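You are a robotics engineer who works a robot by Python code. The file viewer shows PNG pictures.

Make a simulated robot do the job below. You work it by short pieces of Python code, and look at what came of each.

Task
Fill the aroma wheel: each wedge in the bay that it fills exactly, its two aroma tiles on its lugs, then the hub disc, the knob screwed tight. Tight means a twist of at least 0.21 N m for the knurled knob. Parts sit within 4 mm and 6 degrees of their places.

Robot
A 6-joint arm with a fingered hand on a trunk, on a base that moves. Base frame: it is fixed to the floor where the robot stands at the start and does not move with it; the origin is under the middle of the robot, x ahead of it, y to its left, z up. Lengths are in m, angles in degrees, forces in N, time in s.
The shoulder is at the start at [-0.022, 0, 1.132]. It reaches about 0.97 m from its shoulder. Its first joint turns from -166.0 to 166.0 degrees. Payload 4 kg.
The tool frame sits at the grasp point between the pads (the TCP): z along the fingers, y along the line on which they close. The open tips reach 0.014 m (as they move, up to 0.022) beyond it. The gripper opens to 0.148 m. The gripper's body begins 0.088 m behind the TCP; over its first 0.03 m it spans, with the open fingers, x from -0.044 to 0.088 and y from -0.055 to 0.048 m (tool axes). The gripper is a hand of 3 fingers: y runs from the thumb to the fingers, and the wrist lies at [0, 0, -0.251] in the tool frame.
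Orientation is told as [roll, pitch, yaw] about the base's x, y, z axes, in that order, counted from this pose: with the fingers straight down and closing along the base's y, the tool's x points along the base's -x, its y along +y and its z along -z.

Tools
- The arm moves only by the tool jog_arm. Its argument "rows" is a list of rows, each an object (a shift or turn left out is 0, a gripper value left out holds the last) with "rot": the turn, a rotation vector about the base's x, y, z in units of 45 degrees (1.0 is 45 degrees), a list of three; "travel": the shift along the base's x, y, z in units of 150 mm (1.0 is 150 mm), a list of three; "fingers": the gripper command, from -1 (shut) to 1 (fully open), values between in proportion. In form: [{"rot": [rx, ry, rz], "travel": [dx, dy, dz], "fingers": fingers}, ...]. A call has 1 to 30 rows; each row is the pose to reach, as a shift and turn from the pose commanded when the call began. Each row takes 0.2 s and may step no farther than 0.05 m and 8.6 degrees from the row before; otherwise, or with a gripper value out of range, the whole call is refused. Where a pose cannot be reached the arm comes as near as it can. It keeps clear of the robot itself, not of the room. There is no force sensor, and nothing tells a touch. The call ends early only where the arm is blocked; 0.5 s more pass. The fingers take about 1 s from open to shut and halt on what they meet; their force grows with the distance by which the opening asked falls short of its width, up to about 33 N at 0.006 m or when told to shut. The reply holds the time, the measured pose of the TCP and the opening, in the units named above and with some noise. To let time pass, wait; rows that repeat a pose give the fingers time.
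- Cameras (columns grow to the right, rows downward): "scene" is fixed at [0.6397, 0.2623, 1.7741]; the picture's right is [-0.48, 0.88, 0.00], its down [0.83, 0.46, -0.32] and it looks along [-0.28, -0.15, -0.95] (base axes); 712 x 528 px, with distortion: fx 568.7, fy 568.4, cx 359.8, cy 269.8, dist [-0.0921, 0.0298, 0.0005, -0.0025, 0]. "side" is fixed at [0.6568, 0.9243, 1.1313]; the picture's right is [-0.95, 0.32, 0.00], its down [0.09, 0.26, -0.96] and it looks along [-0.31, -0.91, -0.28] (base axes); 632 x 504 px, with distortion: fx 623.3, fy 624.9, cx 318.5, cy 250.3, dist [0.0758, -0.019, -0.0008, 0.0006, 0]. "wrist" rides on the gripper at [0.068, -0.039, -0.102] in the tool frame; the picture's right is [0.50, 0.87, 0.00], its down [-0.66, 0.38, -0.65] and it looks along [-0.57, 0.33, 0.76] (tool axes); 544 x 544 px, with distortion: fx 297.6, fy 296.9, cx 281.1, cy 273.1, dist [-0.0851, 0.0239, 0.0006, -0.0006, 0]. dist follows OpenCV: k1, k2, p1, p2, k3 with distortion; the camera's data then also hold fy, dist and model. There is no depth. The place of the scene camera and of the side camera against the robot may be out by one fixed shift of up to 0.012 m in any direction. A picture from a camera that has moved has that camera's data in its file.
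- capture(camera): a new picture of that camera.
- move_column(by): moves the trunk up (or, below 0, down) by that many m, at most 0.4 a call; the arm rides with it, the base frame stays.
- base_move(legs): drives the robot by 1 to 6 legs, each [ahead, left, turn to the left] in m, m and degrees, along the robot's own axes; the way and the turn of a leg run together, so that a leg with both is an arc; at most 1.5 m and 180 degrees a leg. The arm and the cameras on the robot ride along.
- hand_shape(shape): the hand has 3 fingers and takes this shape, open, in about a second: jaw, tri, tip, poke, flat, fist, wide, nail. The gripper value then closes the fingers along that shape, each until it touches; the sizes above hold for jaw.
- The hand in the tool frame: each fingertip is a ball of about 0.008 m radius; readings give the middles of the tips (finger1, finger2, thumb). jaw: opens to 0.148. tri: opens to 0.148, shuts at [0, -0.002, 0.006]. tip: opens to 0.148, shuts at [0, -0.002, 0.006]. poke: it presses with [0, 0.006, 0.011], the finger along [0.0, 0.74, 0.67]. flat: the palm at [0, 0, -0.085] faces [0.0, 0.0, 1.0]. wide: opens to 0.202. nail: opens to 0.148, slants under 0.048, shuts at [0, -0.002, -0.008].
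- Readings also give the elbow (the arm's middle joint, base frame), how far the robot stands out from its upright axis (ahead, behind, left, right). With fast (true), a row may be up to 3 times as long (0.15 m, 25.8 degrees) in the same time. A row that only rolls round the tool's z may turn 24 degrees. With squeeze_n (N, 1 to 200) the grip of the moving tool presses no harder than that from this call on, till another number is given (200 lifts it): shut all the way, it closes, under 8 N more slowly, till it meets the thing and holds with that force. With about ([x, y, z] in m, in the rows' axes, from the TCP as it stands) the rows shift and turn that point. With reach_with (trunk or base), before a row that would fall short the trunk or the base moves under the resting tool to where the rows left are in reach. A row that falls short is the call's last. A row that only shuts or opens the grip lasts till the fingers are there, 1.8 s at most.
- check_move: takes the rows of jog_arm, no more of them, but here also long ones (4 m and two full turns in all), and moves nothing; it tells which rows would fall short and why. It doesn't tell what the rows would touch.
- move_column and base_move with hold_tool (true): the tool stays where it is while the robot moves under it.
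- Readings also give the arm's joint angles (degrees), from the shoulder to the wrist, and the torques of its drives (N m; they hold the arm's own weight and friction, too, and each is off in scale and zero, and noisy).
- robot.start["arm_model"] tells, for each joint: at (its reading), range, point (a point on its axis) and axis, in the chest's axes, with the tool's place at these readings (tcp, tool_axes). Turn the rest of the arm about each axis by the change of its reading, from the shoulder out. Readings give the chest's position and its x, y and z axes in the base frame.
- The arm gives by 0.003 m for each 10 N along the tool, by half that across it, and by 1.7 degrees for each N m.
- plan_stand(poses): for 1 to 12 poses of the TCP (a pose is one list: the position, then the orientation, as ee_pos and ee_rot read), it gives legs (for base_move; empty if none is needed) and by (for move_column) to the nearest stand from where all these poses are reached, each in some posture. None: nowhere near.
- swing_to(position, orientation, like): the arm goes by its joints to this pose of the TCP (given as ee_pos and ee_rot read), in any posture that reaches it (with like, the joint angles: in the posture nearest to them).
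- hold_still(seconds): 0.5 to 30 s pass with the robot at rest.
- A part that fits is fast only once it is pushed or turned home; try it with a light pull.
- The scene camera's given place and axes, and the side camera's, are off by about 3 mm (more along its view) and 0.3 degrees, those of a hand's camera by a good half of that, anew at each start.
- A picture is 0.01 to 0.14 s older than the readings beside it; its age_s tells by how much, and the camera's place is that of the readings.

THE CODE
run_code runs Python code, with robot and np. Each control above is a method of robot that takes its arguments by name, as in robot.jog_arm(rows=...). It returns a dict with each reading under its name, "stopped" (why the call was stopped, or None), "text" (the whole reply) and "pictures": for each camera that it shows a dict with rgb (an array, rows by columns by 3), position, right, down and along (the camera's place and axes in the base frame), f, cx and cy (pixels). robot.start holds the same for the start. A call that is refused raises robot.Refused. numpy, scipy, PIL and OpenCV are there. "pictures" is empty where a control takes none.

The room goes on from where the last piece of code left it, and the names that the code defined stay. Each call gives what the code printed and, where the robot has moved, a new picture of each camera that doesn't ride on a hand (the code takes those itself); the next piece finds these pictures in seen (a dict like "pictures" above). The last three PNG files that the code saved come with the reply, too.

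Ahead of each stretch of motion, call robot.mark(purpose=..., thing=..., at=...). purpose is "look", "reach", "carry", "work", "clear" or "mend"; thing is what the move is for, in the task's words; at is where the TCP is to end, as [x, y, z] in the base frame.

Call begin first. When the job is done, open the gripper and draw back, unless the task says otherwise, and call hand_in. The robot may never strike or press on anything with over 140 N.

Request:
begin()

```text
The code runs in /workdir/runs/start0.
time: 0.0
ee_pos: [0.3128, -0.2705, 0.9707]
ee_rot: [0.0, 0.0, -0.1]
grip_width: 0.1481
shape: jaw
fingertips: [[0.0718, 0.0416, 0.0058], [-0.0709, 0.0413, 0.006], [0.0004, -0.0822, 0.0064]]
joint angles: [40.0, 17.1, 0.0, 117.4, 7.1, 40.1, -135.2]
joint torques: [0.86, -14.2, 0.35, -5.23, -0.14, 0.04, -0.07]
elbow: [0.1341, -0.0927, 1.4618]
trunk travel left (down, up): [-0.281, 0.036]
robot x, y, heading: [-0.0012, 0.0027, 0.1]
stands out: [0.396, 0.273, 0.336, 0.361]
chest position: [-0.0517, 0.0001, 1.1368]
chest axes: [[0.9921, 0.0, -0.1252], [0.0, 1.0, 0.0], [0.1252, 0.0, 0.9921]]
at 0 s; pictures: scene, side
```

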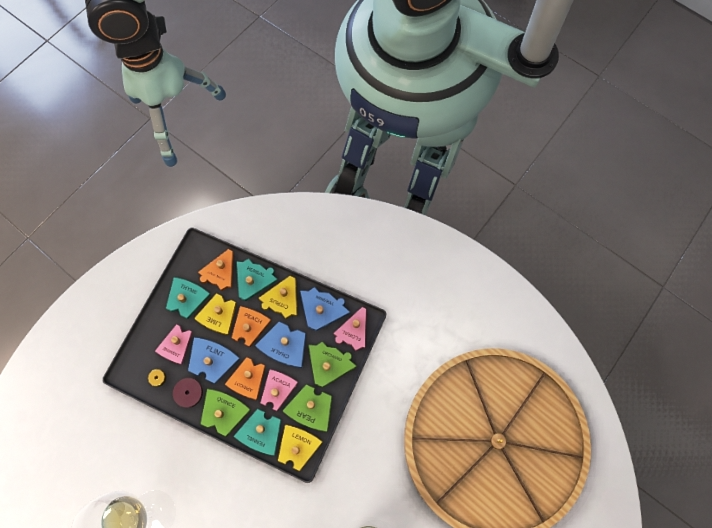

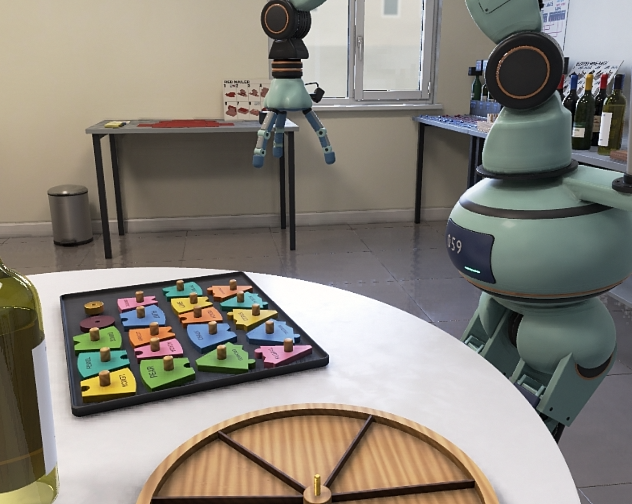

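```python
import numpy as np, cv2
from PIL import Image
print(robot.start.keys())
for k,v in robot.start.items():
    if k!='pictures': print(k, v)
for k,p in robot.start['pictures'].items():
    print(k,{a:(b if a!='rgb' else b.shape) for a,b in p.items()})
def crop(rgb,x0,y0,x1,y1,s,name):
    im=cv2.resize(np.ascontiguousarray(rgb[y0:y1,x0:x1]),None,fx=s,fy=s,interpolation=cv2.INTER_CUBIC)
    Image.fromarray(im).save(name)
sc=robot.start['pictures']['scene']; sd=robot.start['pictures']['side']
crop(sc['rgb'],95,215,395,495,4,'a.png')
crop(sc['rgb'],390,335,610,528,5,'b.png')
crop(sd['rgb'],50,260,340,425,4,'c.png')
```

```text
dict_keys(['stopped', 'text', 'time', 'ee_pos', 'ee_rot', 'grip_width', 'shape', 'fingertips', 'joint angles', 'joint torques', 'elbow', 'trunk travel left (down, up)', 'robot x, y, heading', 'stands out', 'chest position', 'chest axes', 'pictures', 'arm_model'])
stopped None
text time: 0.0
ee_pos: [0.3128, -0.2705, 0.9707]
ee_rot: [0.0, 0.0, -0.1]
grip_width: 0.1481
shape: jaw
fingertips: [[0.0718, 0.0416, 0.0058], [-0.0709, 0.0413, 0.006], [0.0004, -0.0822, 0.0064]]
joint angles: [40.0, 17.1, 0.0, 117.4, 7.1, 40.1, -135.2]
joint torques: [0.86, -14.2, 0.35, -5.23, -0.14, 0.04, -0.07]
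elbow: [0.1341, -0.0927, 1.4618]
trunk travel left (down, up): [-0.281, 0.036]
robot x, y, heading: [-0.0012, 0.0027, 0.1]
stands out: [0.396, 0.273, 0.336, 0.361]
chest position: [-0.0517, 0.0001, 1.1368]
chest axes: [[0.9921, 0.0, -0.1252], [0.0, 1.0, 0.0], [0.1252, 0.0, 0.9921]]
time 0.0
ee_pos [0.3128, -0.2705, 0.9707]
ee_rot [0.0, 0.0, -0.1]
grip_width 0.1481
shape jaw
fingertips [[0.0718, 0.0416, 0.0058], [-0.0709, 0.0413, 0.006], [0.0004, -0.0822, 0.0064]]
joint angles [40.0, 17.1, 0.0, 117.4, 7.1, 40.1, -135.2]
joint torques [0.86, -14.2, 0.35, -5.23, -0.14, 0.04, -0.07]
elbow [0.1341, -0.0927, 1.4618]
trunk travel left (down, up) [-0.281, 0.036]
robot x, y, heading [-0.0012, 0.0027, 0.1]
stands out [0.396, 0.273, 0.336, 0.361]
chest position [-0.0517, 0.0001, 1.1368]
chest axes [[0.9921, 0.0, -0.1252], [0.0, 1.0, 0.0], [0.1252, 0.0, 0.9921]]
arm_model {'at': [39.99, 17.15, 0.0, 117.41, 7.14, 40.14, -135.24], 'range': [[-164.0, 164.0], [-84.0, 118.0], [0.0, 0.0], [2.0, 147.0], [-164.0, 164.0], [-115.0, 115.0], [-172.0, 172.0]], 'point': [[0.03, 0.0, -0.1675], [0.03, 0.0, 0.0], [0.0554, -0.0213, 0.1073], [0.1424, -0.0943, 0.3466], [0.2232, -0.1621, 0.2961], [0.3515, -0.2697, 0.1312], [0.3603, -0.2697, 0.0617]], 'axis': [[0.0, 0.0, -1.0], [0.6426, 0.7662, 0.0], [0.0, 0.0, 0.0], [0.6426, 0.7662, 0.0], [0.546, -0.458, -0.7016], [0.7045, 0.7042, 0.0886], [0.1251, -0.0004, -0.9921]], 'slides': [False, False, False, False, False, False, False], 'tcp': [0.3829, -0.2698, -0.1175], 'tool_axes': [[-0.9921, 0.0, -0.1251], [0.0, 1.0, -0.0004], [0.1251, -0.0004, -0.9921]]}
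scene {'position': array([0.6397, 0.2623, 1.7741]), 'right': array([-0.481 ,  0.8767,  0.    ]), 'down': array([ 0.8303,  0.4555, -0.3212]), 'along': array([-0.2816, -0.1545, -0.947 ]), 'f': 568.7, 'cx': 359.8, 'cy': 269.8, 'fy': 568.4, 'dist': array([-0.0921,  0.0298,  0.0005, -0.0025,  0.    ]), 'model': 'radial', 'age_s': 0.052, 'rgb': (528, 712, 3)}
wrist {'position': array([ 0.2468, -0.3098,  1.0742]), 'right': array([-5.005e-01,  8.657e-01, -6.000e-04]), 'down': array([0.6551, 0.3792, 0.6536]), 'along': array([ 0.5661,  0.3267, -0.7569]), 'f': 297.6, 'cx': 281.1, 'cy': 273.1, 'fy': 296.9, 'dist': array([-0.0851,  0.0239,  0.0006, -0.0006,  0.    ]), 'model': 'radial', 'age_s': 0.026, 'rgb': (544, 544, 3)}
side {'position': array([0.6568, 0.9243, 1.1313]), 'right': array([-0.9457,  0.3249,  0.    ]), 'down': array([ 0.0906,  0.2636, -0.9604]), 'along': array([-0.3121, -0.9083, -0.2787]), 'f': 623.3, 'cx': 318.5, 'cy': 250.3, 'fy': 624.9, 'dist': array([ 0.0758, -0.019 , -0.0008,  0.0006,  0.    ]), 'model': 'radial', 'age_s': 0.023, 'rgb': (504, 632, 3)}
at 0 s; pictures: a.png, b.png, c.png
```

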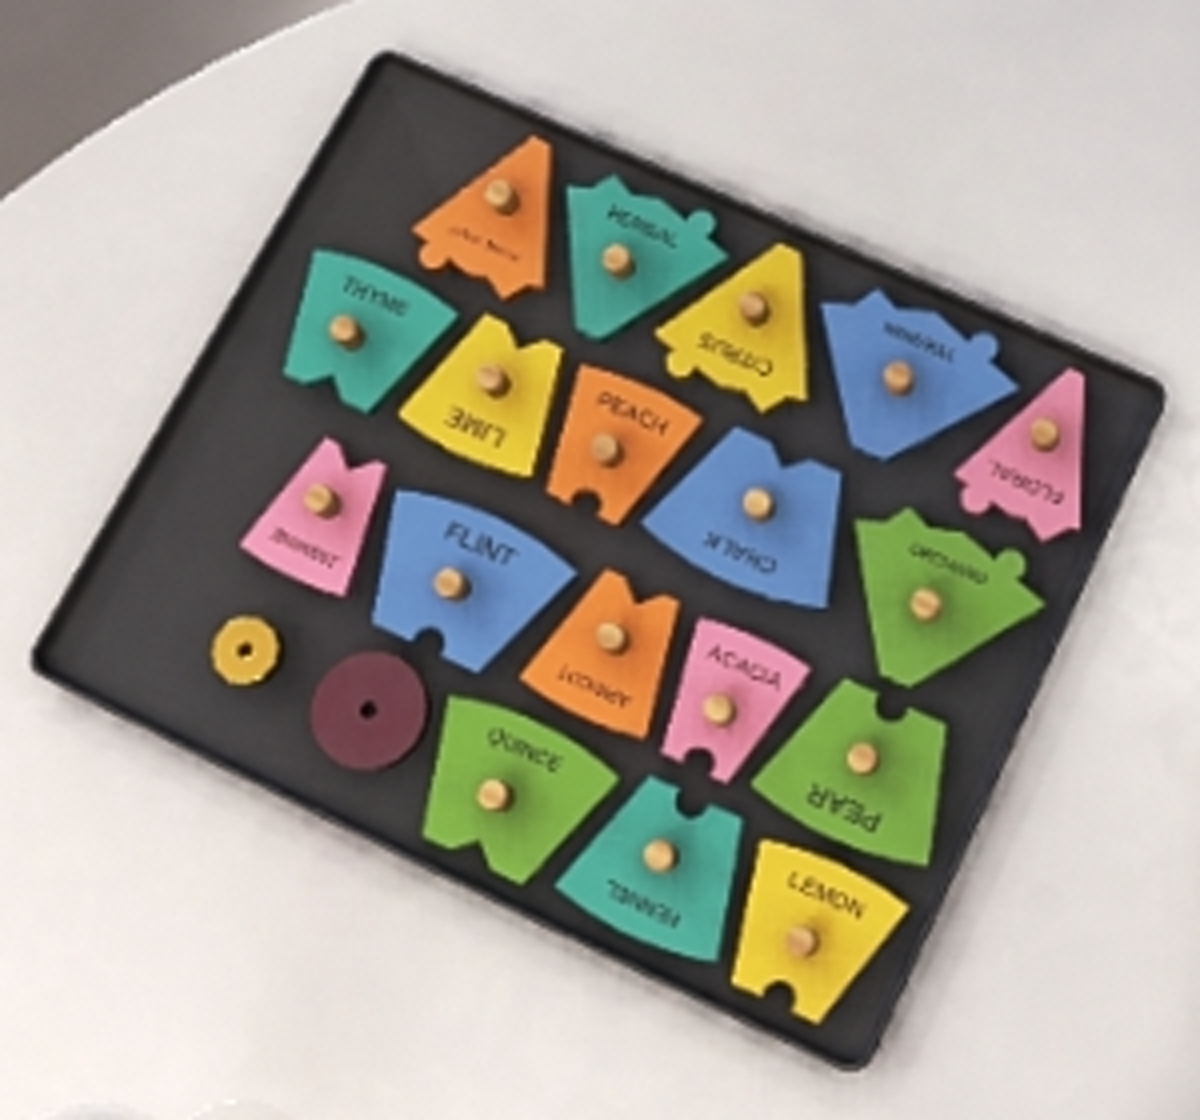

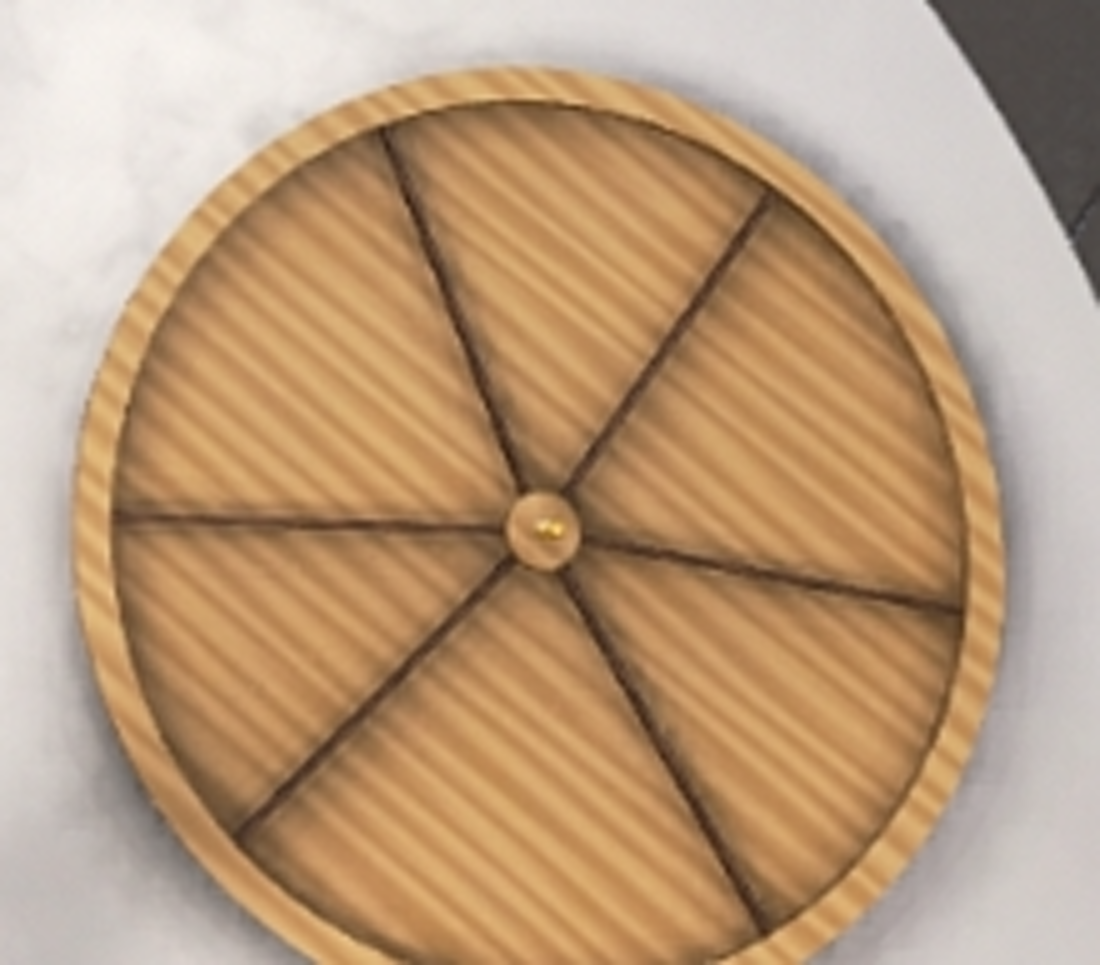

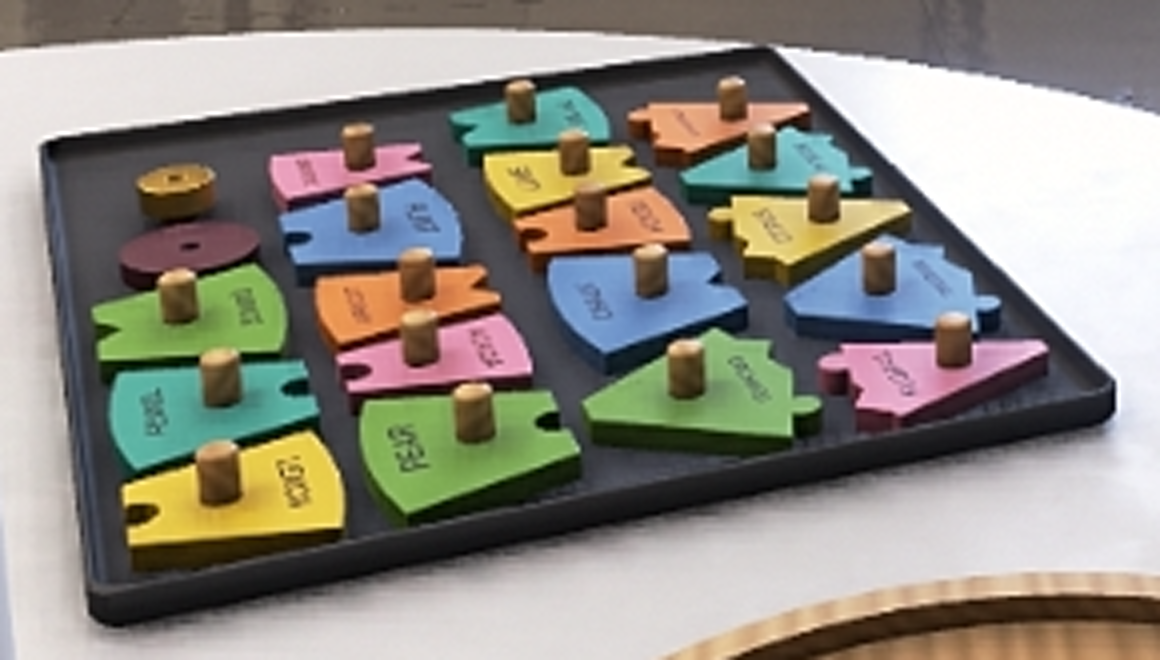

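```python
def cap(cam,n=1):
    acc=None
    for i in range(n):
        r=robot.capture(camera=cam)
        p=r['pictures'][cam]
        acc=p['rgb'].astype(np.float32) if acc is None else acc+p['rgb']
    p=dict(p); p['rgb']=np.clip(acc/n+0.5,0,255).astype(np.uint8); p['f32']=acc/n
    p['r']={k:v for k,v in r.items() if k!='pictures'}
    return p
S0=cap('scene',8); D0=cap('side',8); W0=cap('wrist',2)
print(S0['r']['time'], S0['position'],S0['right'],S0['down'],S0['along'])
def KD(p):
    return np.array([[p['f'],0,p['cx']],[0,p['fy'],p['cy']],[0,0,1.]]),np.array(p['dist'],float)
def Rc(p):
    R=np.array([p['right'],p['down'],p['along']],float)
    u,s,vt=np.linalg.svd(R); return u@vt
def rays(p,uv):
    K,D=KD(p); uv=np.array(uv,float).reshape(-1,1,2)
    n=cv2.undistortPointsIter(uv,K,D,None,None,(cv2.TERM_CRITERIA_COUNT|cv2.TERM_CRITERIA_EPS,50,1e-10)).reshape(-1,2)
    d=np.c_[n,np.ones(len(n))]@Rc(p)
    return d/np.linalg.norm(d,axis=1,keepdims=True)
def onz(p,uv,z):
    d=rays(p,uv); c=np.array(p['position'])
    return c+d*((z-c[2])/d[:,2])[:,None]
def proj(p,X):
    K,D=KD(p); X=np.array(X,float).reshape(-1,3)
    Xc=(X-np.array(p['position']))@Rc(p).T
    x=Xc[:,0]/Xc[:,2]; y=Xc[:,1]/Xc[:,2]; r2=x*x+y*y
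    k=1+D[0]*r2+D[1]*r2*r2+D[4]*r2**3
    xd=x*k+2*D[2]*x*y+D[3]*(r2+2*x*x); yd=y*k+D[2]*(r2+2*y*y)+2*D[3]*x*y
    return np.c_[K[0,0]*xd+K[0,2],K[1,1]*yd+K[1,2]]
def tri(obs):
    A=np.zeros((3,3)); b=np.zeros(3); L=[]
    for p,uv in obs:
        d=rays(p,uv)[0]; c=np.array(p['position']); M=np.eye(3)-np.outer(d,d); A+=M; b+=M@c; L.append((M,c))
    X=np.linalg.solve(A,b)
    return X,[np.linalg.norm(M@(X-c)) for M,c in L]
Image.fromarray(W0['rgb']).save('a.png')
crop(D0['rgb'],120,390,520,504,3,'b.png')
crop(S0['rgb'],135,240,375,480,5,'c.png')
```

```text
Traceback (most recent call last):
  File "code2", line 12, in <module>
    print(S0['r']['time'], S0['position'],S0['right'],S0['down'],S0['along'])
          ~~~~~~~^^^^^^^^
KeyError: 'time'
at 0 s; pictures: none, as the robot has not moved
```

```python
print(S0['r'], S0['position'],S0['right'],S0['down'],S0['along'])
def KD(p):
    return np.array([[p['f'],0,p['cx']],[0,p['fy'],p['cy']],[0,0,1.]]),np.array(p['dist'],float)
def Rc(p):
    R=np.array([p['right'],p['down'],p['along']],float)
    u,s,vt=np.linalg.svd(R); return u@vt
def rays(p,uv):
    K,D=KD(p); uv=np.array(uv,float).reshape(-1,1,2)
    x0=(uv[:,0,0]-K[0,2])/K[0,0]; y0=(uv[:,0,1]-K[1,2])/K[1,1]; x=x0.copy(); y=y0.copy()
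    for i in range(25):
        r2=x*x+y*y; k=1+D[0]*r2+D[1]*r2*r2+D[4]*r2**3
        x,y=(x0-2*D[2]*x*y-D[3]*(r2+2*x*x))/k,(y0-D[2]*(r2+2*y*y)-2*D[3]*x*y)/k
    d=np.c_[x,y,np.ones(len(x))]@Rc(p)
    return d/np.linalg.norm(d,axis=1,keepdims=True)
def onz(p,uv,z):
    d=rays(p,uv); c=np.array(p['position'])
    return c+d*((z-c[2])/d[:,2])[:,None]
def proj(p,X):
    K,D=KD(p); X=np.array(X,float).reshape(-1,3)
    Xc=(X-np.array(p['position']))@Rc(p).T
    x=Xc[:,0]/Xc[:,2]; y=Xc[:,1]/Xc[:,2]; r2=x*x+y*y
    k=1+D[0]*r2+D[1]*r2*r2+D[4]*r2**3
    xd=x*k+2*D[2]*x*y+D[3]*(r2+2*x*x); yd=y*k+D[2]*(r2+2*y*y)+2*D[3]*x*y
    return np.c_[K[0,0]*xd+K[0,2],K[1,1]*yd+K[1,2]]
def tri(obs):
    A=np.zeros((3,3)); b=np.zeros(3); L=[]
    for p,uv in obs:
        d=rays(p,uv)[0]; c=np.array(p['position']); M=np.eye(3)-np.outer(d,d); A+=M; b+=M@c; L.append((M,c))
    X=np.linalg.solve(A,b)
    return X,[np.linalg.norm(M@(X-c)) for M,c in L]
Image.fromarray(W0['rgb']).save('a.png')
crop(D0['rgb'],120,390,520,504,3,'b.png')
crop(S0['rgb'],135,240,375,480,5,'c.png')
```

```text
{'stopped': None, 'text': 'taken', 'taken': ''} [0.6397 0.2623 1.7741] [-0.481   0.8767  0.    ] [ 0.8303  0.4555 -0.3212] [-0.2816 -0.1545 -0.947 ]
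at 0 s; pictures: a.png, b.png, c.png
```

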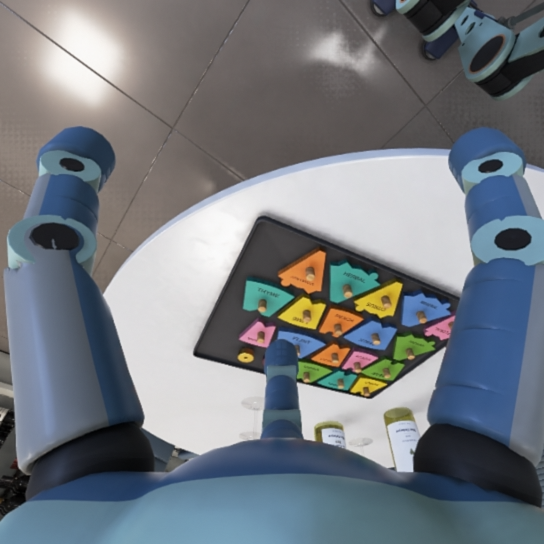

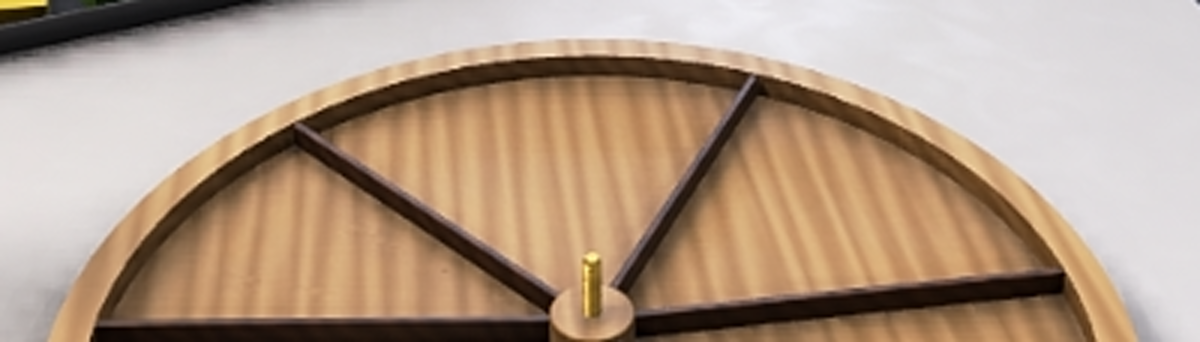

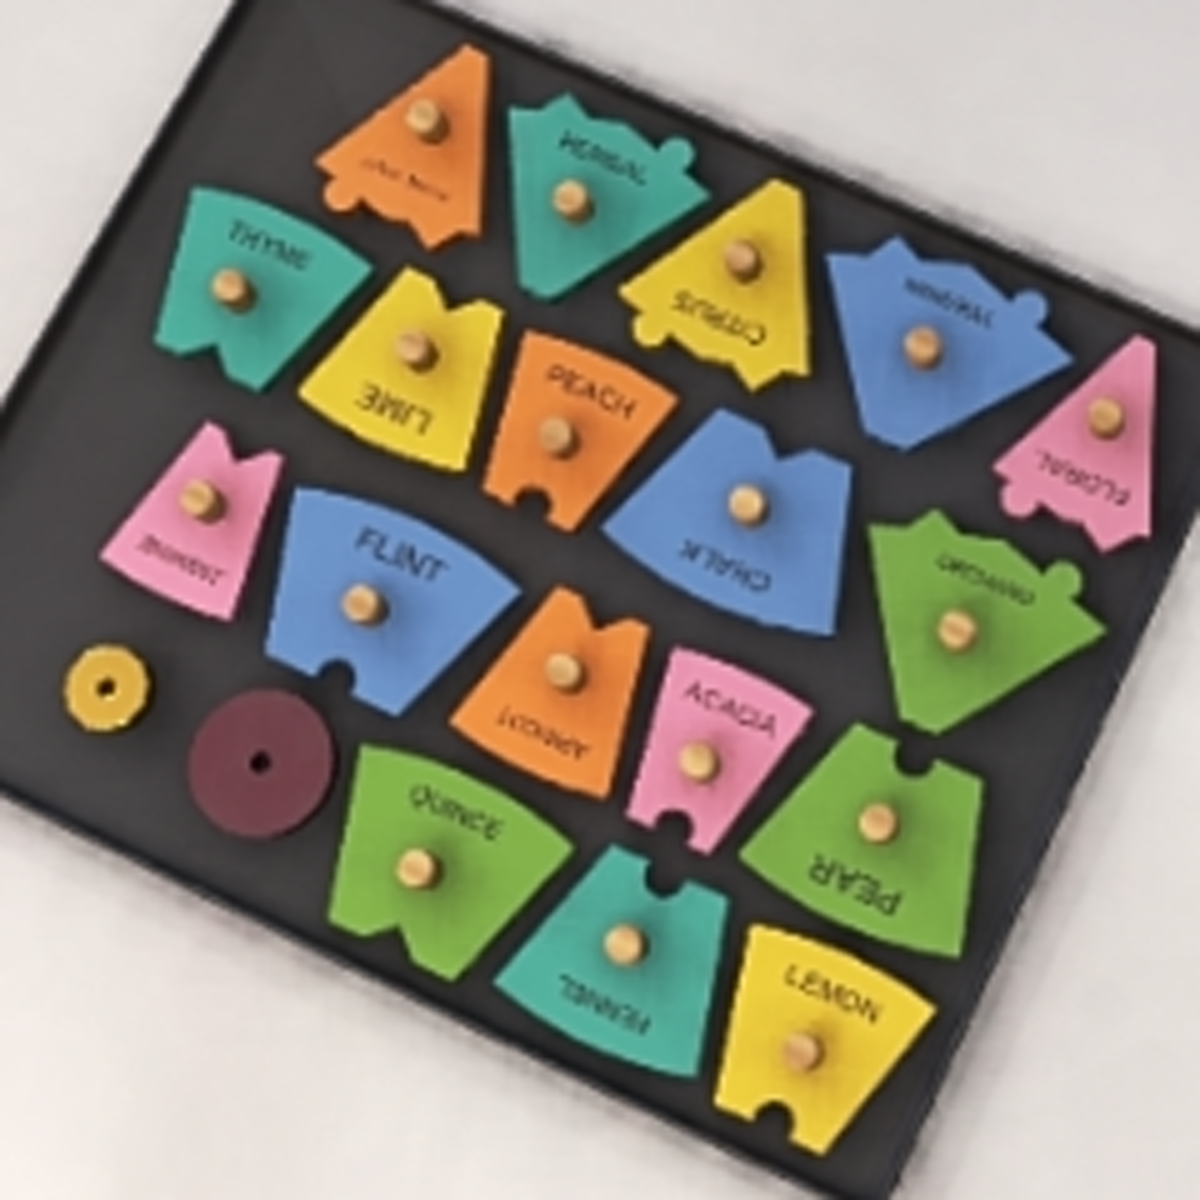

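```python
def unc(uv,x0,y0,s): return (np.array(uv,float)+0.5)/s-0.5+np.array([x0,y0])
ps={'stone':(423,117),'herbal':(570,199),'citrus':(741,257),'mineral':(922,346),'floral':(1105,415),'orchard':(957,629),'thyme':(230,287),'lime':(414,349),'peach':(556,438),'chalk':(747,503),'jasmine':(199,498),'flint':(361,604),'apricot':(563,671),'acacia':(698,762),'pear':(877,822),'quince':(416,868),'fennel':(624,944),'lemon':(801,1051),'knob':(106,687),'disc':(260,762)}
pd={'stone':(733,83),'herbal':(762,130),'citrus':(823,181),'mineral':(879,248),'floral':(954,319),'orchard':(686,347),'thyme':(520,87),'lime':(574,135),'peach':(591,189),'chalk':(651,251),'jasmine':(358,130),'flint':(362,190),'apricot':(417,254),'acacia':(420,316),'pear':(474,390),'quince':(177,276),'fennel':(221,355),'lemon':(219,449),'knob':(176,176),'disc':(190,246)}
np.set_printoptions(precision=4,suppress=True,linewidth=160)
PS={k:unc(v,135,240,5) for k,v in ps.items()}; PD={k:unc(v,50,260,4) for k,v in pd.items()}
P0={}
for k in ps:
    X,e=tri([(S0,PS[k]),(D0,PD[k])]); P0[k]=X; print(k,X,np.round(e,4))
print('stud top',tri([(S0,unc((556,528),390,335,5)),(D0,unc((592,257),120,390,3))]))
print('boss top',tri([(S0,unc((543,530),390,335,5)),(D0,unc((592,314),120,390,3))]))
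print('rib1',tri([(S0,unc((116,518),390,335,5)),(D0,unc((297,124),120,390,3))]))
print('rib2',tri([(S0,unc((383,130),390,335,5)),(D0,unc((755,76),120,390,3))]))
print('rib3',tri([(S0,unc((771,194),390,335,5)),(D0,unc((1062,271),120,390,3))]))
print('lemon corner',tri([(S0,unc((936,1010),135,240,5)),(D0,unc((344,528),50,260,4))]))
print('orchard corner',tri([(S0,unc((1106,630),135,240,5)),(D0,unc((792,437),50,260,4))]))
print('pear corner',tri([(S0,unc((961,957),135,240,5)),(D0,unc((408,514),50,260,4))]))
crop(W0['rgb'],180,200,480,410,4,'a.png')
crop(D0['rgb'],60,330,210,425,8,'b.png')
crop(D0['rgb'],60,270,210,365,8,'c.png')
```

```text
stone [ 0.4549 -0.1426  0.7626] [0.0001 0.0001]
herbal [ 0.4557 -0.0759  0.7631] [0. 0.]
citrus [ 0.4447 -0.0079  0.7633] [0.0004 0.0004]
mineral [0.4415 0.0682 0.7636] [0. 0.]
floral [0.4323 0.1395 0.7636] [0.0004 0.0004]
orchard [0.5261 0.1312 0.7635] [0.0004 0.0004]
thyme [ 0.5463 -0.1694  0.7623] [0.0002 0.0002]
lime [ 0.5328 -0.0954  0.7633] [0. 0.]
peach [ 0.5354 -0.0316  0.7626] [0.0003 0.0003]
chalk [0.523  0.042  0.7633] [0.0004 0.0004]
jasmine [ 0.6183 -0.1341  0.7626] [0.0004 0.0004]
flint [ 0.6215 -0.0606  0.7627] [0.0002 0.0002]
apricot [0.6065 0.0161 0.7635] [0.0002 0.0002]
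acacia [0.6104 0.0748 0.7638] [0.0001 0.0001]
pear [0.5983 0.1403 0.7632] [0.0004 0.0004]
quince [0.6903 0.0076 0.7633] [0.0005 0.0005]
fennel [0.6765 0.0848 0.7637] [0.0002 0.0002]
lemon [0.6778 0.1566 0.7635] [0.0004 0.0004]
knob [ 0.692  -0.1282  0.7532] [0.0002 0.0002]
disc [ 0.6873 -0.0666  0.7455] [0.0004 0.0004]
stud top (array([0.4971, 0.458 , 0.7756]), [np.float64(0.0009925057865196973), np.float64(0.000992505786519704)])
boss top (array([0.497 , 0.4581, 0.7559]), [np.float64(0.0010619544883698165), np.float64(0.0010619544883697853)])
rib1 (array([0.5638, 0.325 , 0.7555]), [np.float64(0.0010627575362801435), np.float64(0.001062757536280274)])
rib2 (array([0.3957, 0.348 , 0.7546]), [np.float64(0.00019079793601072705), np.float64(0.00019079793601066018)])
rib3 (array([0.3493, 0.4831, 0.7537]), [np.float64(0.00028470504743474055), np.float64(0.00028470504743471306)])
lemon corner (array([0.6435, 0.1889, 0.7463]), [np.float64(0.0002501208171070705), np.float64(0.00025012081710668786)])
orchard corner (array([0.499 , 0.1763, 0.7467]), [np.float64(0.0009222730981705966), np.float64(0.0009222730981705624)])
pear corner (array([0.624 , 0.1876, 0.7469]), [np.float64(0.0005906179933819076), np.float64(0.0005906179933818735)])
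at 0 s; pictures: a.png, b.png, c.png
```

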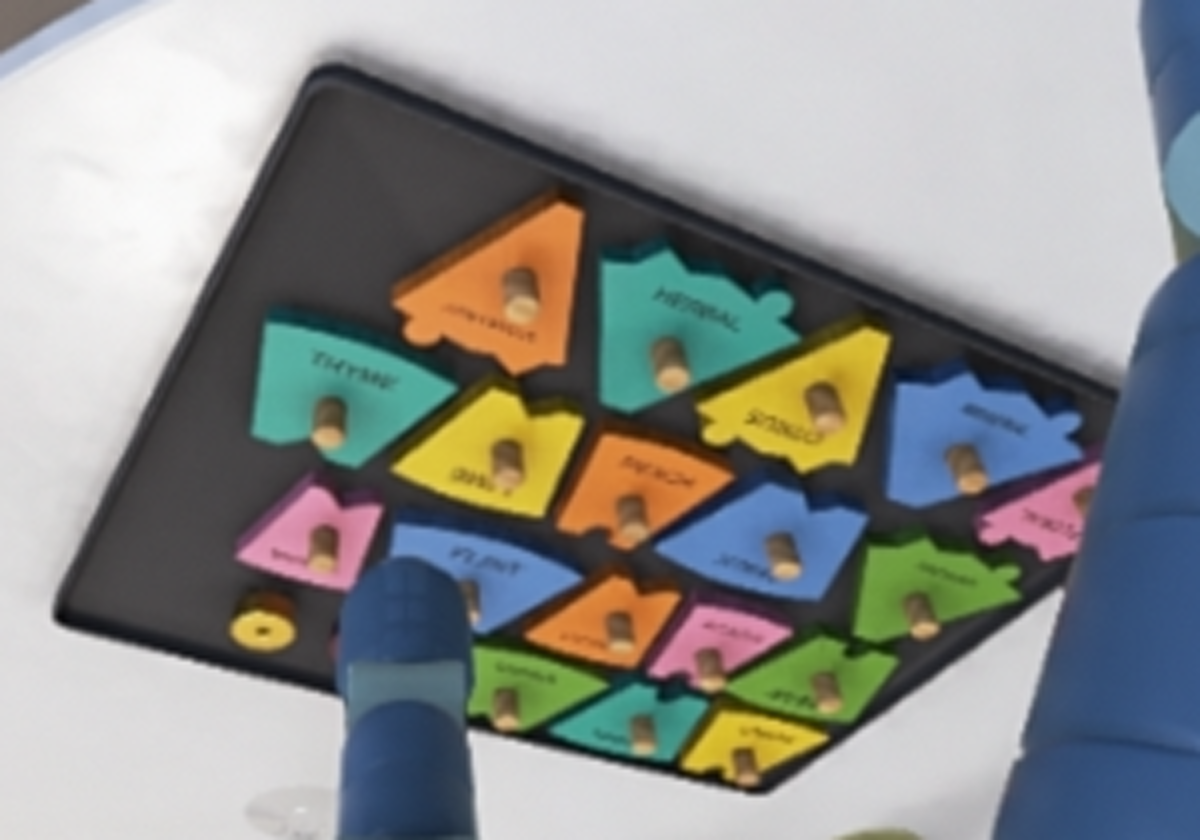

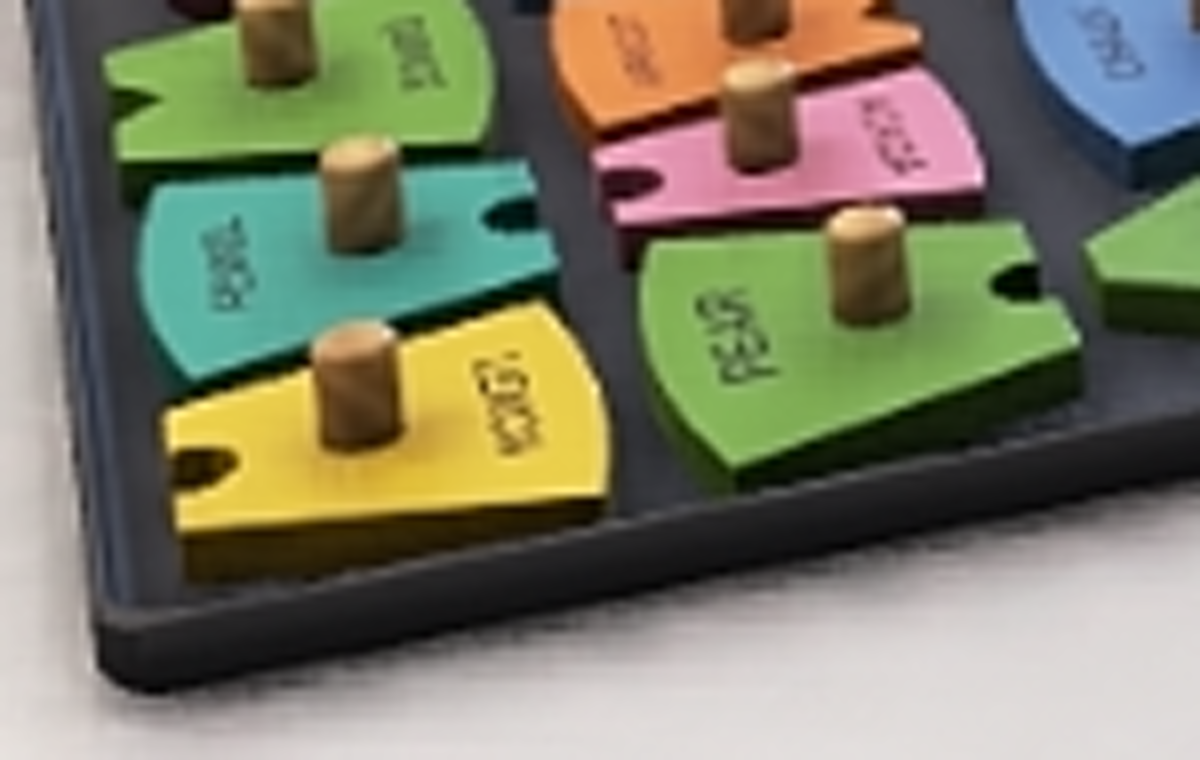

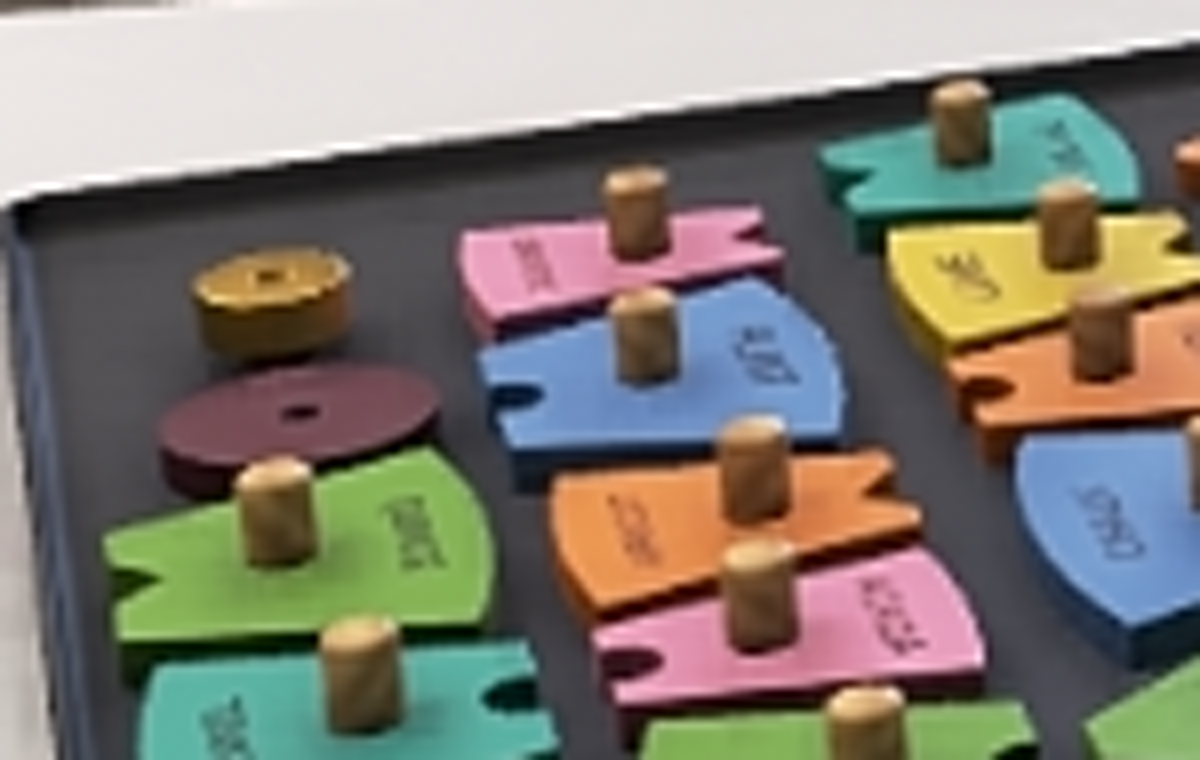

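```python
def ortho(p,x0,x1,y0,y1,z,res=0.0004,key='rgb'):
    # picture: columns = +y, rows = +x  (seen from above)
    xs=np.arange(x0,x1,res); ys=np.arange(y0,y1,res)
    Y,X=np.meshgrid(ys,xs)
    uv=proj(p,np.c_[X.ravel(),Y.ravel(),np.full(X.size,z)]).astype(np.float32).reshape(X.shape+(2,))
    return cv2.remap(p[key],uv[...,0],uv[...,1],cv2.INTER_CUBIC)
im=ortho(S0,0.38,0.75,-0.23,0.22,0.7463,0.0004); Image.fromarray(im).save('a.png')
im=ortho(S0,0.31,0.68,0.27,0.64,0.755,0.0004); Image.fromarray(im).save('b.png')
im=ortho(S0,-0.3,1.0,-0.6,0.8,0.734,0.0015); Image.fromarray(im).save('c.png')
edge=[(0,370),(50,306),(100,262),(150,230),(200,208),(250,196),(300,192),(350,195),(400,206),(450,226),(500,257),(550,304),(600,377),(630,456),(641,525)]
E=onz(S0,edge,0.734)[:,:2]
A=np.c_[2*E,np.ones(len(E))]; s=np.linalg.lstsq(A,(E**2).sum(1),rcond=None)[0]
print('table',s[:2],np.sqrt(s[2]+s[0]**2+s[1]**2))
pw={'stone':(522,306),'herbal':(673,377),'citrus':(828,417),'mineral':(972,481),'orchard':(926,626),'thyme':(328,434),'lime':(509,474),'peach':(634,527),'chalk':(787,568),'jasmine':(323,561),'apricot':(622,640),'acacia':(713,677),'pear':(828,700),'quince':(506,718),'fennel':(644,743),'lemon':(749,774),'knob':(263,631)}
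from scipy.optimize import least_squares
from scipy.spatial.transform import Rotation as Rot
ks=list(pw); X=np.array([P0[k] for k in ks]); U=np.array([unc(pw[k],180,200,4) for k in ks])
r=least_squares(lambda t:(proj(W0,X+t)-U).ravel(),np.zeros(3)); print('shift',r.x,np.abs(r.fun).max(),r.fun.std())
print(W0['position'],robot.start['pictures']['wrist']['position'])
```

```text
table [0.7703 0.2023] 0.6059923765876531
shift [0.0075 0.0028 0.0019] 0.9449419388661795 0.5205555409958608
[ 0.2468 -0.3098  1.0742] [ 0.2468 -0.3098  1.0742]
at 0 s; pictures: a.png, b.png, c.png
```

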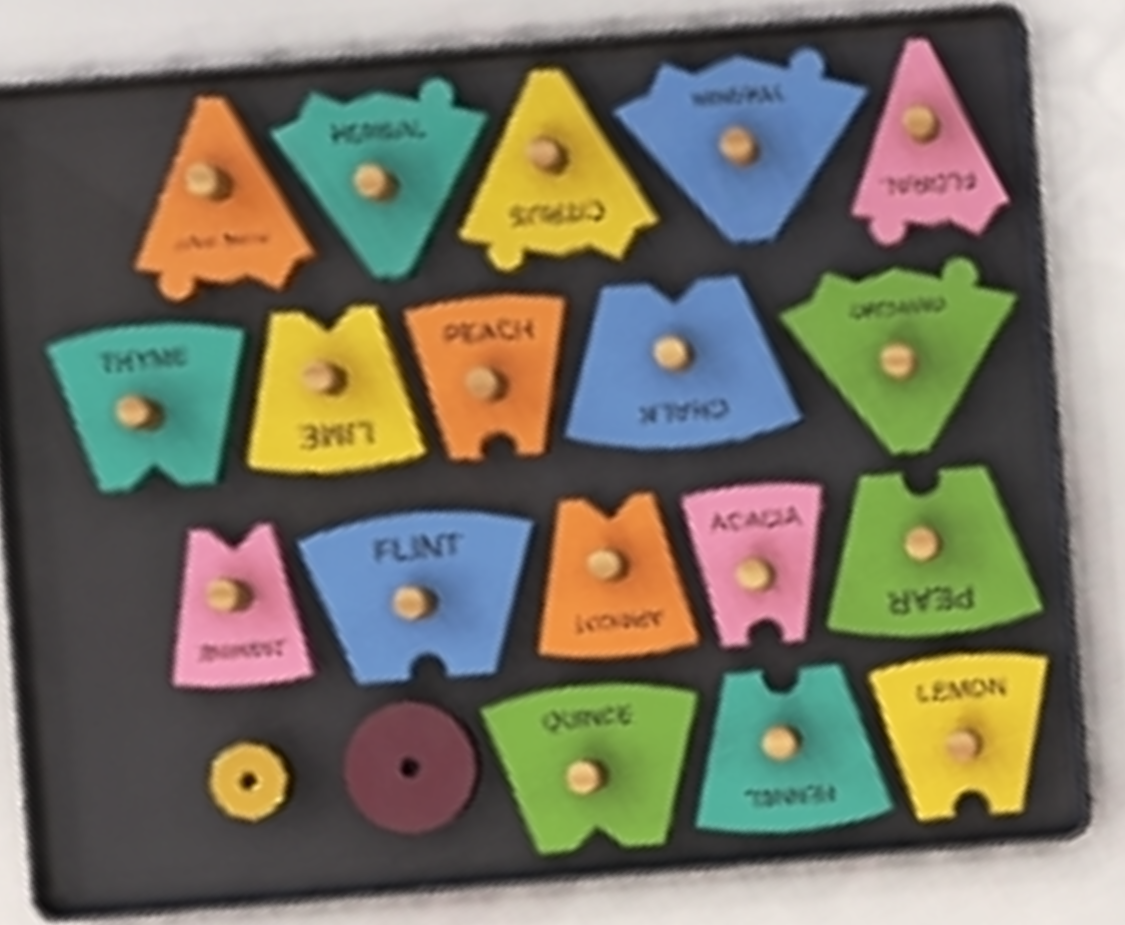

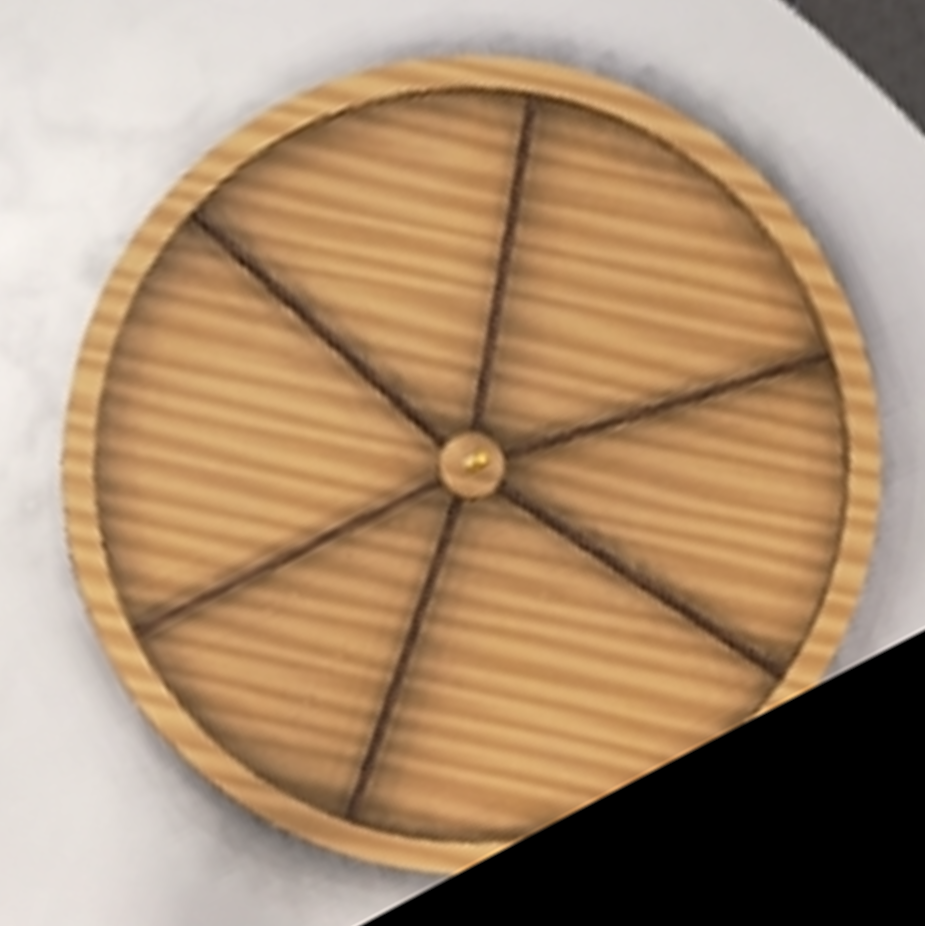

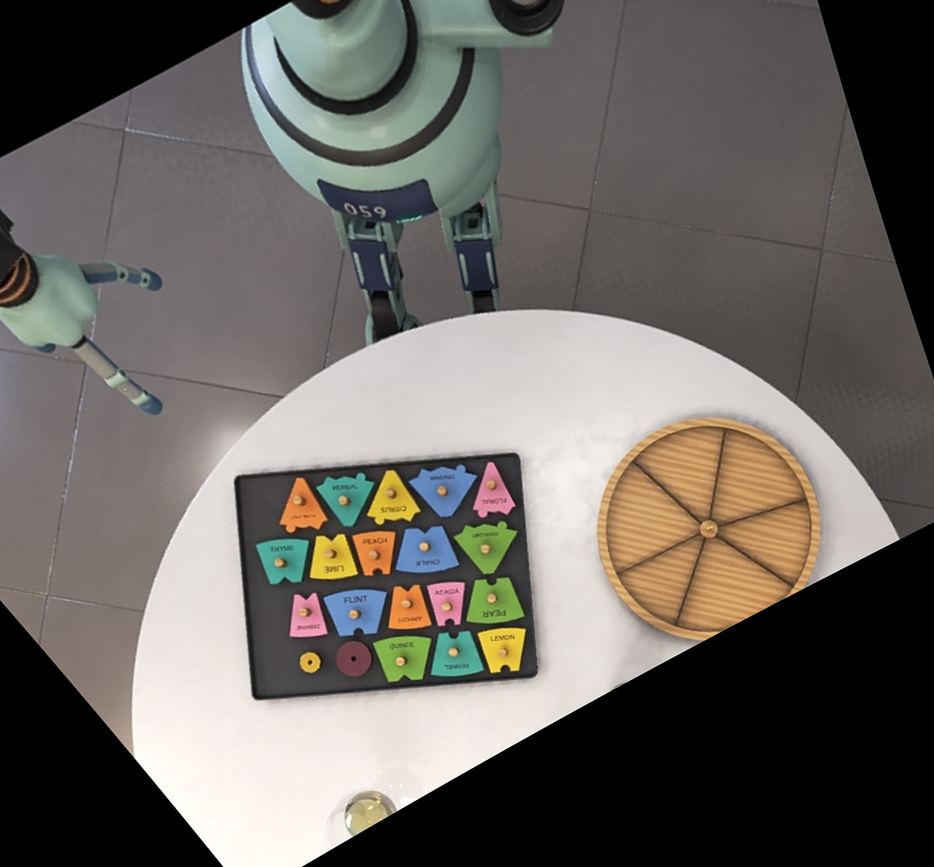

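```python
print('label',tri([(S0,(367,116)),(D0,(453,241))]))
print('light',tri([(S0,(396,135)),(D0,(472,271))]))
for poses in ([[0.70,-0.125,0.755,0,0,-90]],[[0.70,-0.125,0.755,0,0,-90],[0.58,0.56,0.77,0,0,-60],[0.62,0.46,0.77,0,0,-60]],[[0.70,-0.125,0.755,0,0,-90],[0.70,-0.125,0.82,0,0,-90],[0.58,0.56,0.77,0,0,-60],[0.58,0.56,0.82,0,0,-60],[0.62,0.46,0.77,0,0,-60],[0.44,0.14,0.76,0,0,0]]):
    try:
        r=robot.plan_stand(poses=poses); print({k:v for k,v in r.items() if k!='pictures'})
    except Exception as e: print('ERR',e)
cur=np.array([0.3128,-0.2705,0.9707])
for T in ([0.70,-0.125,0.755],[0.685,0.16,0.76],[0.5,0.46,0.77],[0.58,0.56,0.77],[0.62,0.46,0.77]):
    r=robot.check_move(rows=[{'travel':list((np.array(T)-cur)/0.15),'rot':[0,0,-1]}]); print(T,r['text'])
crop(W0['rgb'],220,370,460,490,5,'a.png')
crop(D0['rgb'],0,230,160,504,4,'b.png')
crop(S0['rgb'],60,470,420,528,3,'c.png')
```

```text
label (array([ 0.0734, -0.0304,  0.831 ]), [np.float64(0.0020592238507868166), np.float64(0.0020592238507868457)])
light (array([0.0649, 0.0286, 0.7924]), [np.float64(0.0010226861883495602), np.float64(0.0010226861883495448)])
{'stopped': None, 'text': 'legs: [[0.15, -0.075, 0.0]]\nby: 0.0', 'legs': [[0.15, -0.075, 0.0]], 'by': 0.0}
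{'stopped': None, 'text': 'legs: [[0.15, 0.075, 0.0], [0.0, 0.0, 15.0]]\nby: -0.2', 'legs': [[0.15, 0.075, 0.0], [0.0, 0.0, 15.0]], 'by': -0.2}
{'stopped': None, 'text': 'legs: [[0.15, 0.075, 0.0], [0.0, 0.0, 15.0]]\nby: -0.2', 'legs': [[0.15, 0.075, 0.0], [0.0, 0.0, 15.0]], 'by': -0.2}
[0.7, -0.125, 0.755] would fall short: row 1 (row 1: the arm is stretched; short by 0.024 m and 2.0 degrees; no clear posture reaches the last pose from here; it does with the base 0.1 m ahead and 0.0 to the left; it does with the tool turned by [0.0, -30.0, 0.0] degrees about the base axes; with reach_with the robot looks for a place from which the rows are in reach)
fingertips at the last pose, as now bent (base frame): [[0.679, -0.045, 0.75], [0.779, -0.146, 0.75], [0.642, -0.182, 0.75]]
[0.685, 0.16, 0.76] would fall short: row 1 (row 1: the arm is stretched; short by 0.014 m and 1.0 degrees; no clear posture reaches the last pose from here; it does with the base 0.1 m ahead and 0.0 to the left; it does with the tool turned by [21.0, -21.0, 0.0] degrees about the base axes; with reach_with the robot looks for a place from which the rows are in reach)
fingertips at the last pose, as now bent (base frame): [[0.664, 0.24, 0.755], [0.764, 0.139, 0.755], [0.627, 0.103, 0.755]]
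[0.5, 0.46, 0.77] every row is in reach
fingertips at the last pose, as now bent (base frame): [[0.479, 0.54, 0.765], [0.579, 0.439, 0.765], [0.442, 0.403, 0.765]]
[0.58, 0.56, 0.77] would fall short: row 1 (row 1: the arm is stretched; short by 0.124 m and 6.0 degrees; no clear posture reaches the last pose from here; it does with the base 0.141 m ahead and 0.141 to the left; with reach_with the robot looks for a place from which the rows are in reach)
fingertips at the last pose, as now bent (base frame): [[0.559, 0.64, 0.765], [0.659, 0.539, 0.765], [0.522, 0.503, 0.765]]
[0.62, 0.46, 0.77] would fall short: row 1 (row 1: the arm is stretched; short by 0.088 m and 5.0 degrees; no clear posture reaches the last pose from here; it does with the base 0.2 m ahead and 0.0 to the left; with reach_with the robot looks for a place from which the rows are in reach)
fingertips at the last pose, as now bent (base frame): [[0.599, 0.54, 0.765], [0.699, 0.439, 0.765], [0.562, 0.403, 0.765]]
at 0 s; pictures: scene, side, a.png, b.png, c.png
```

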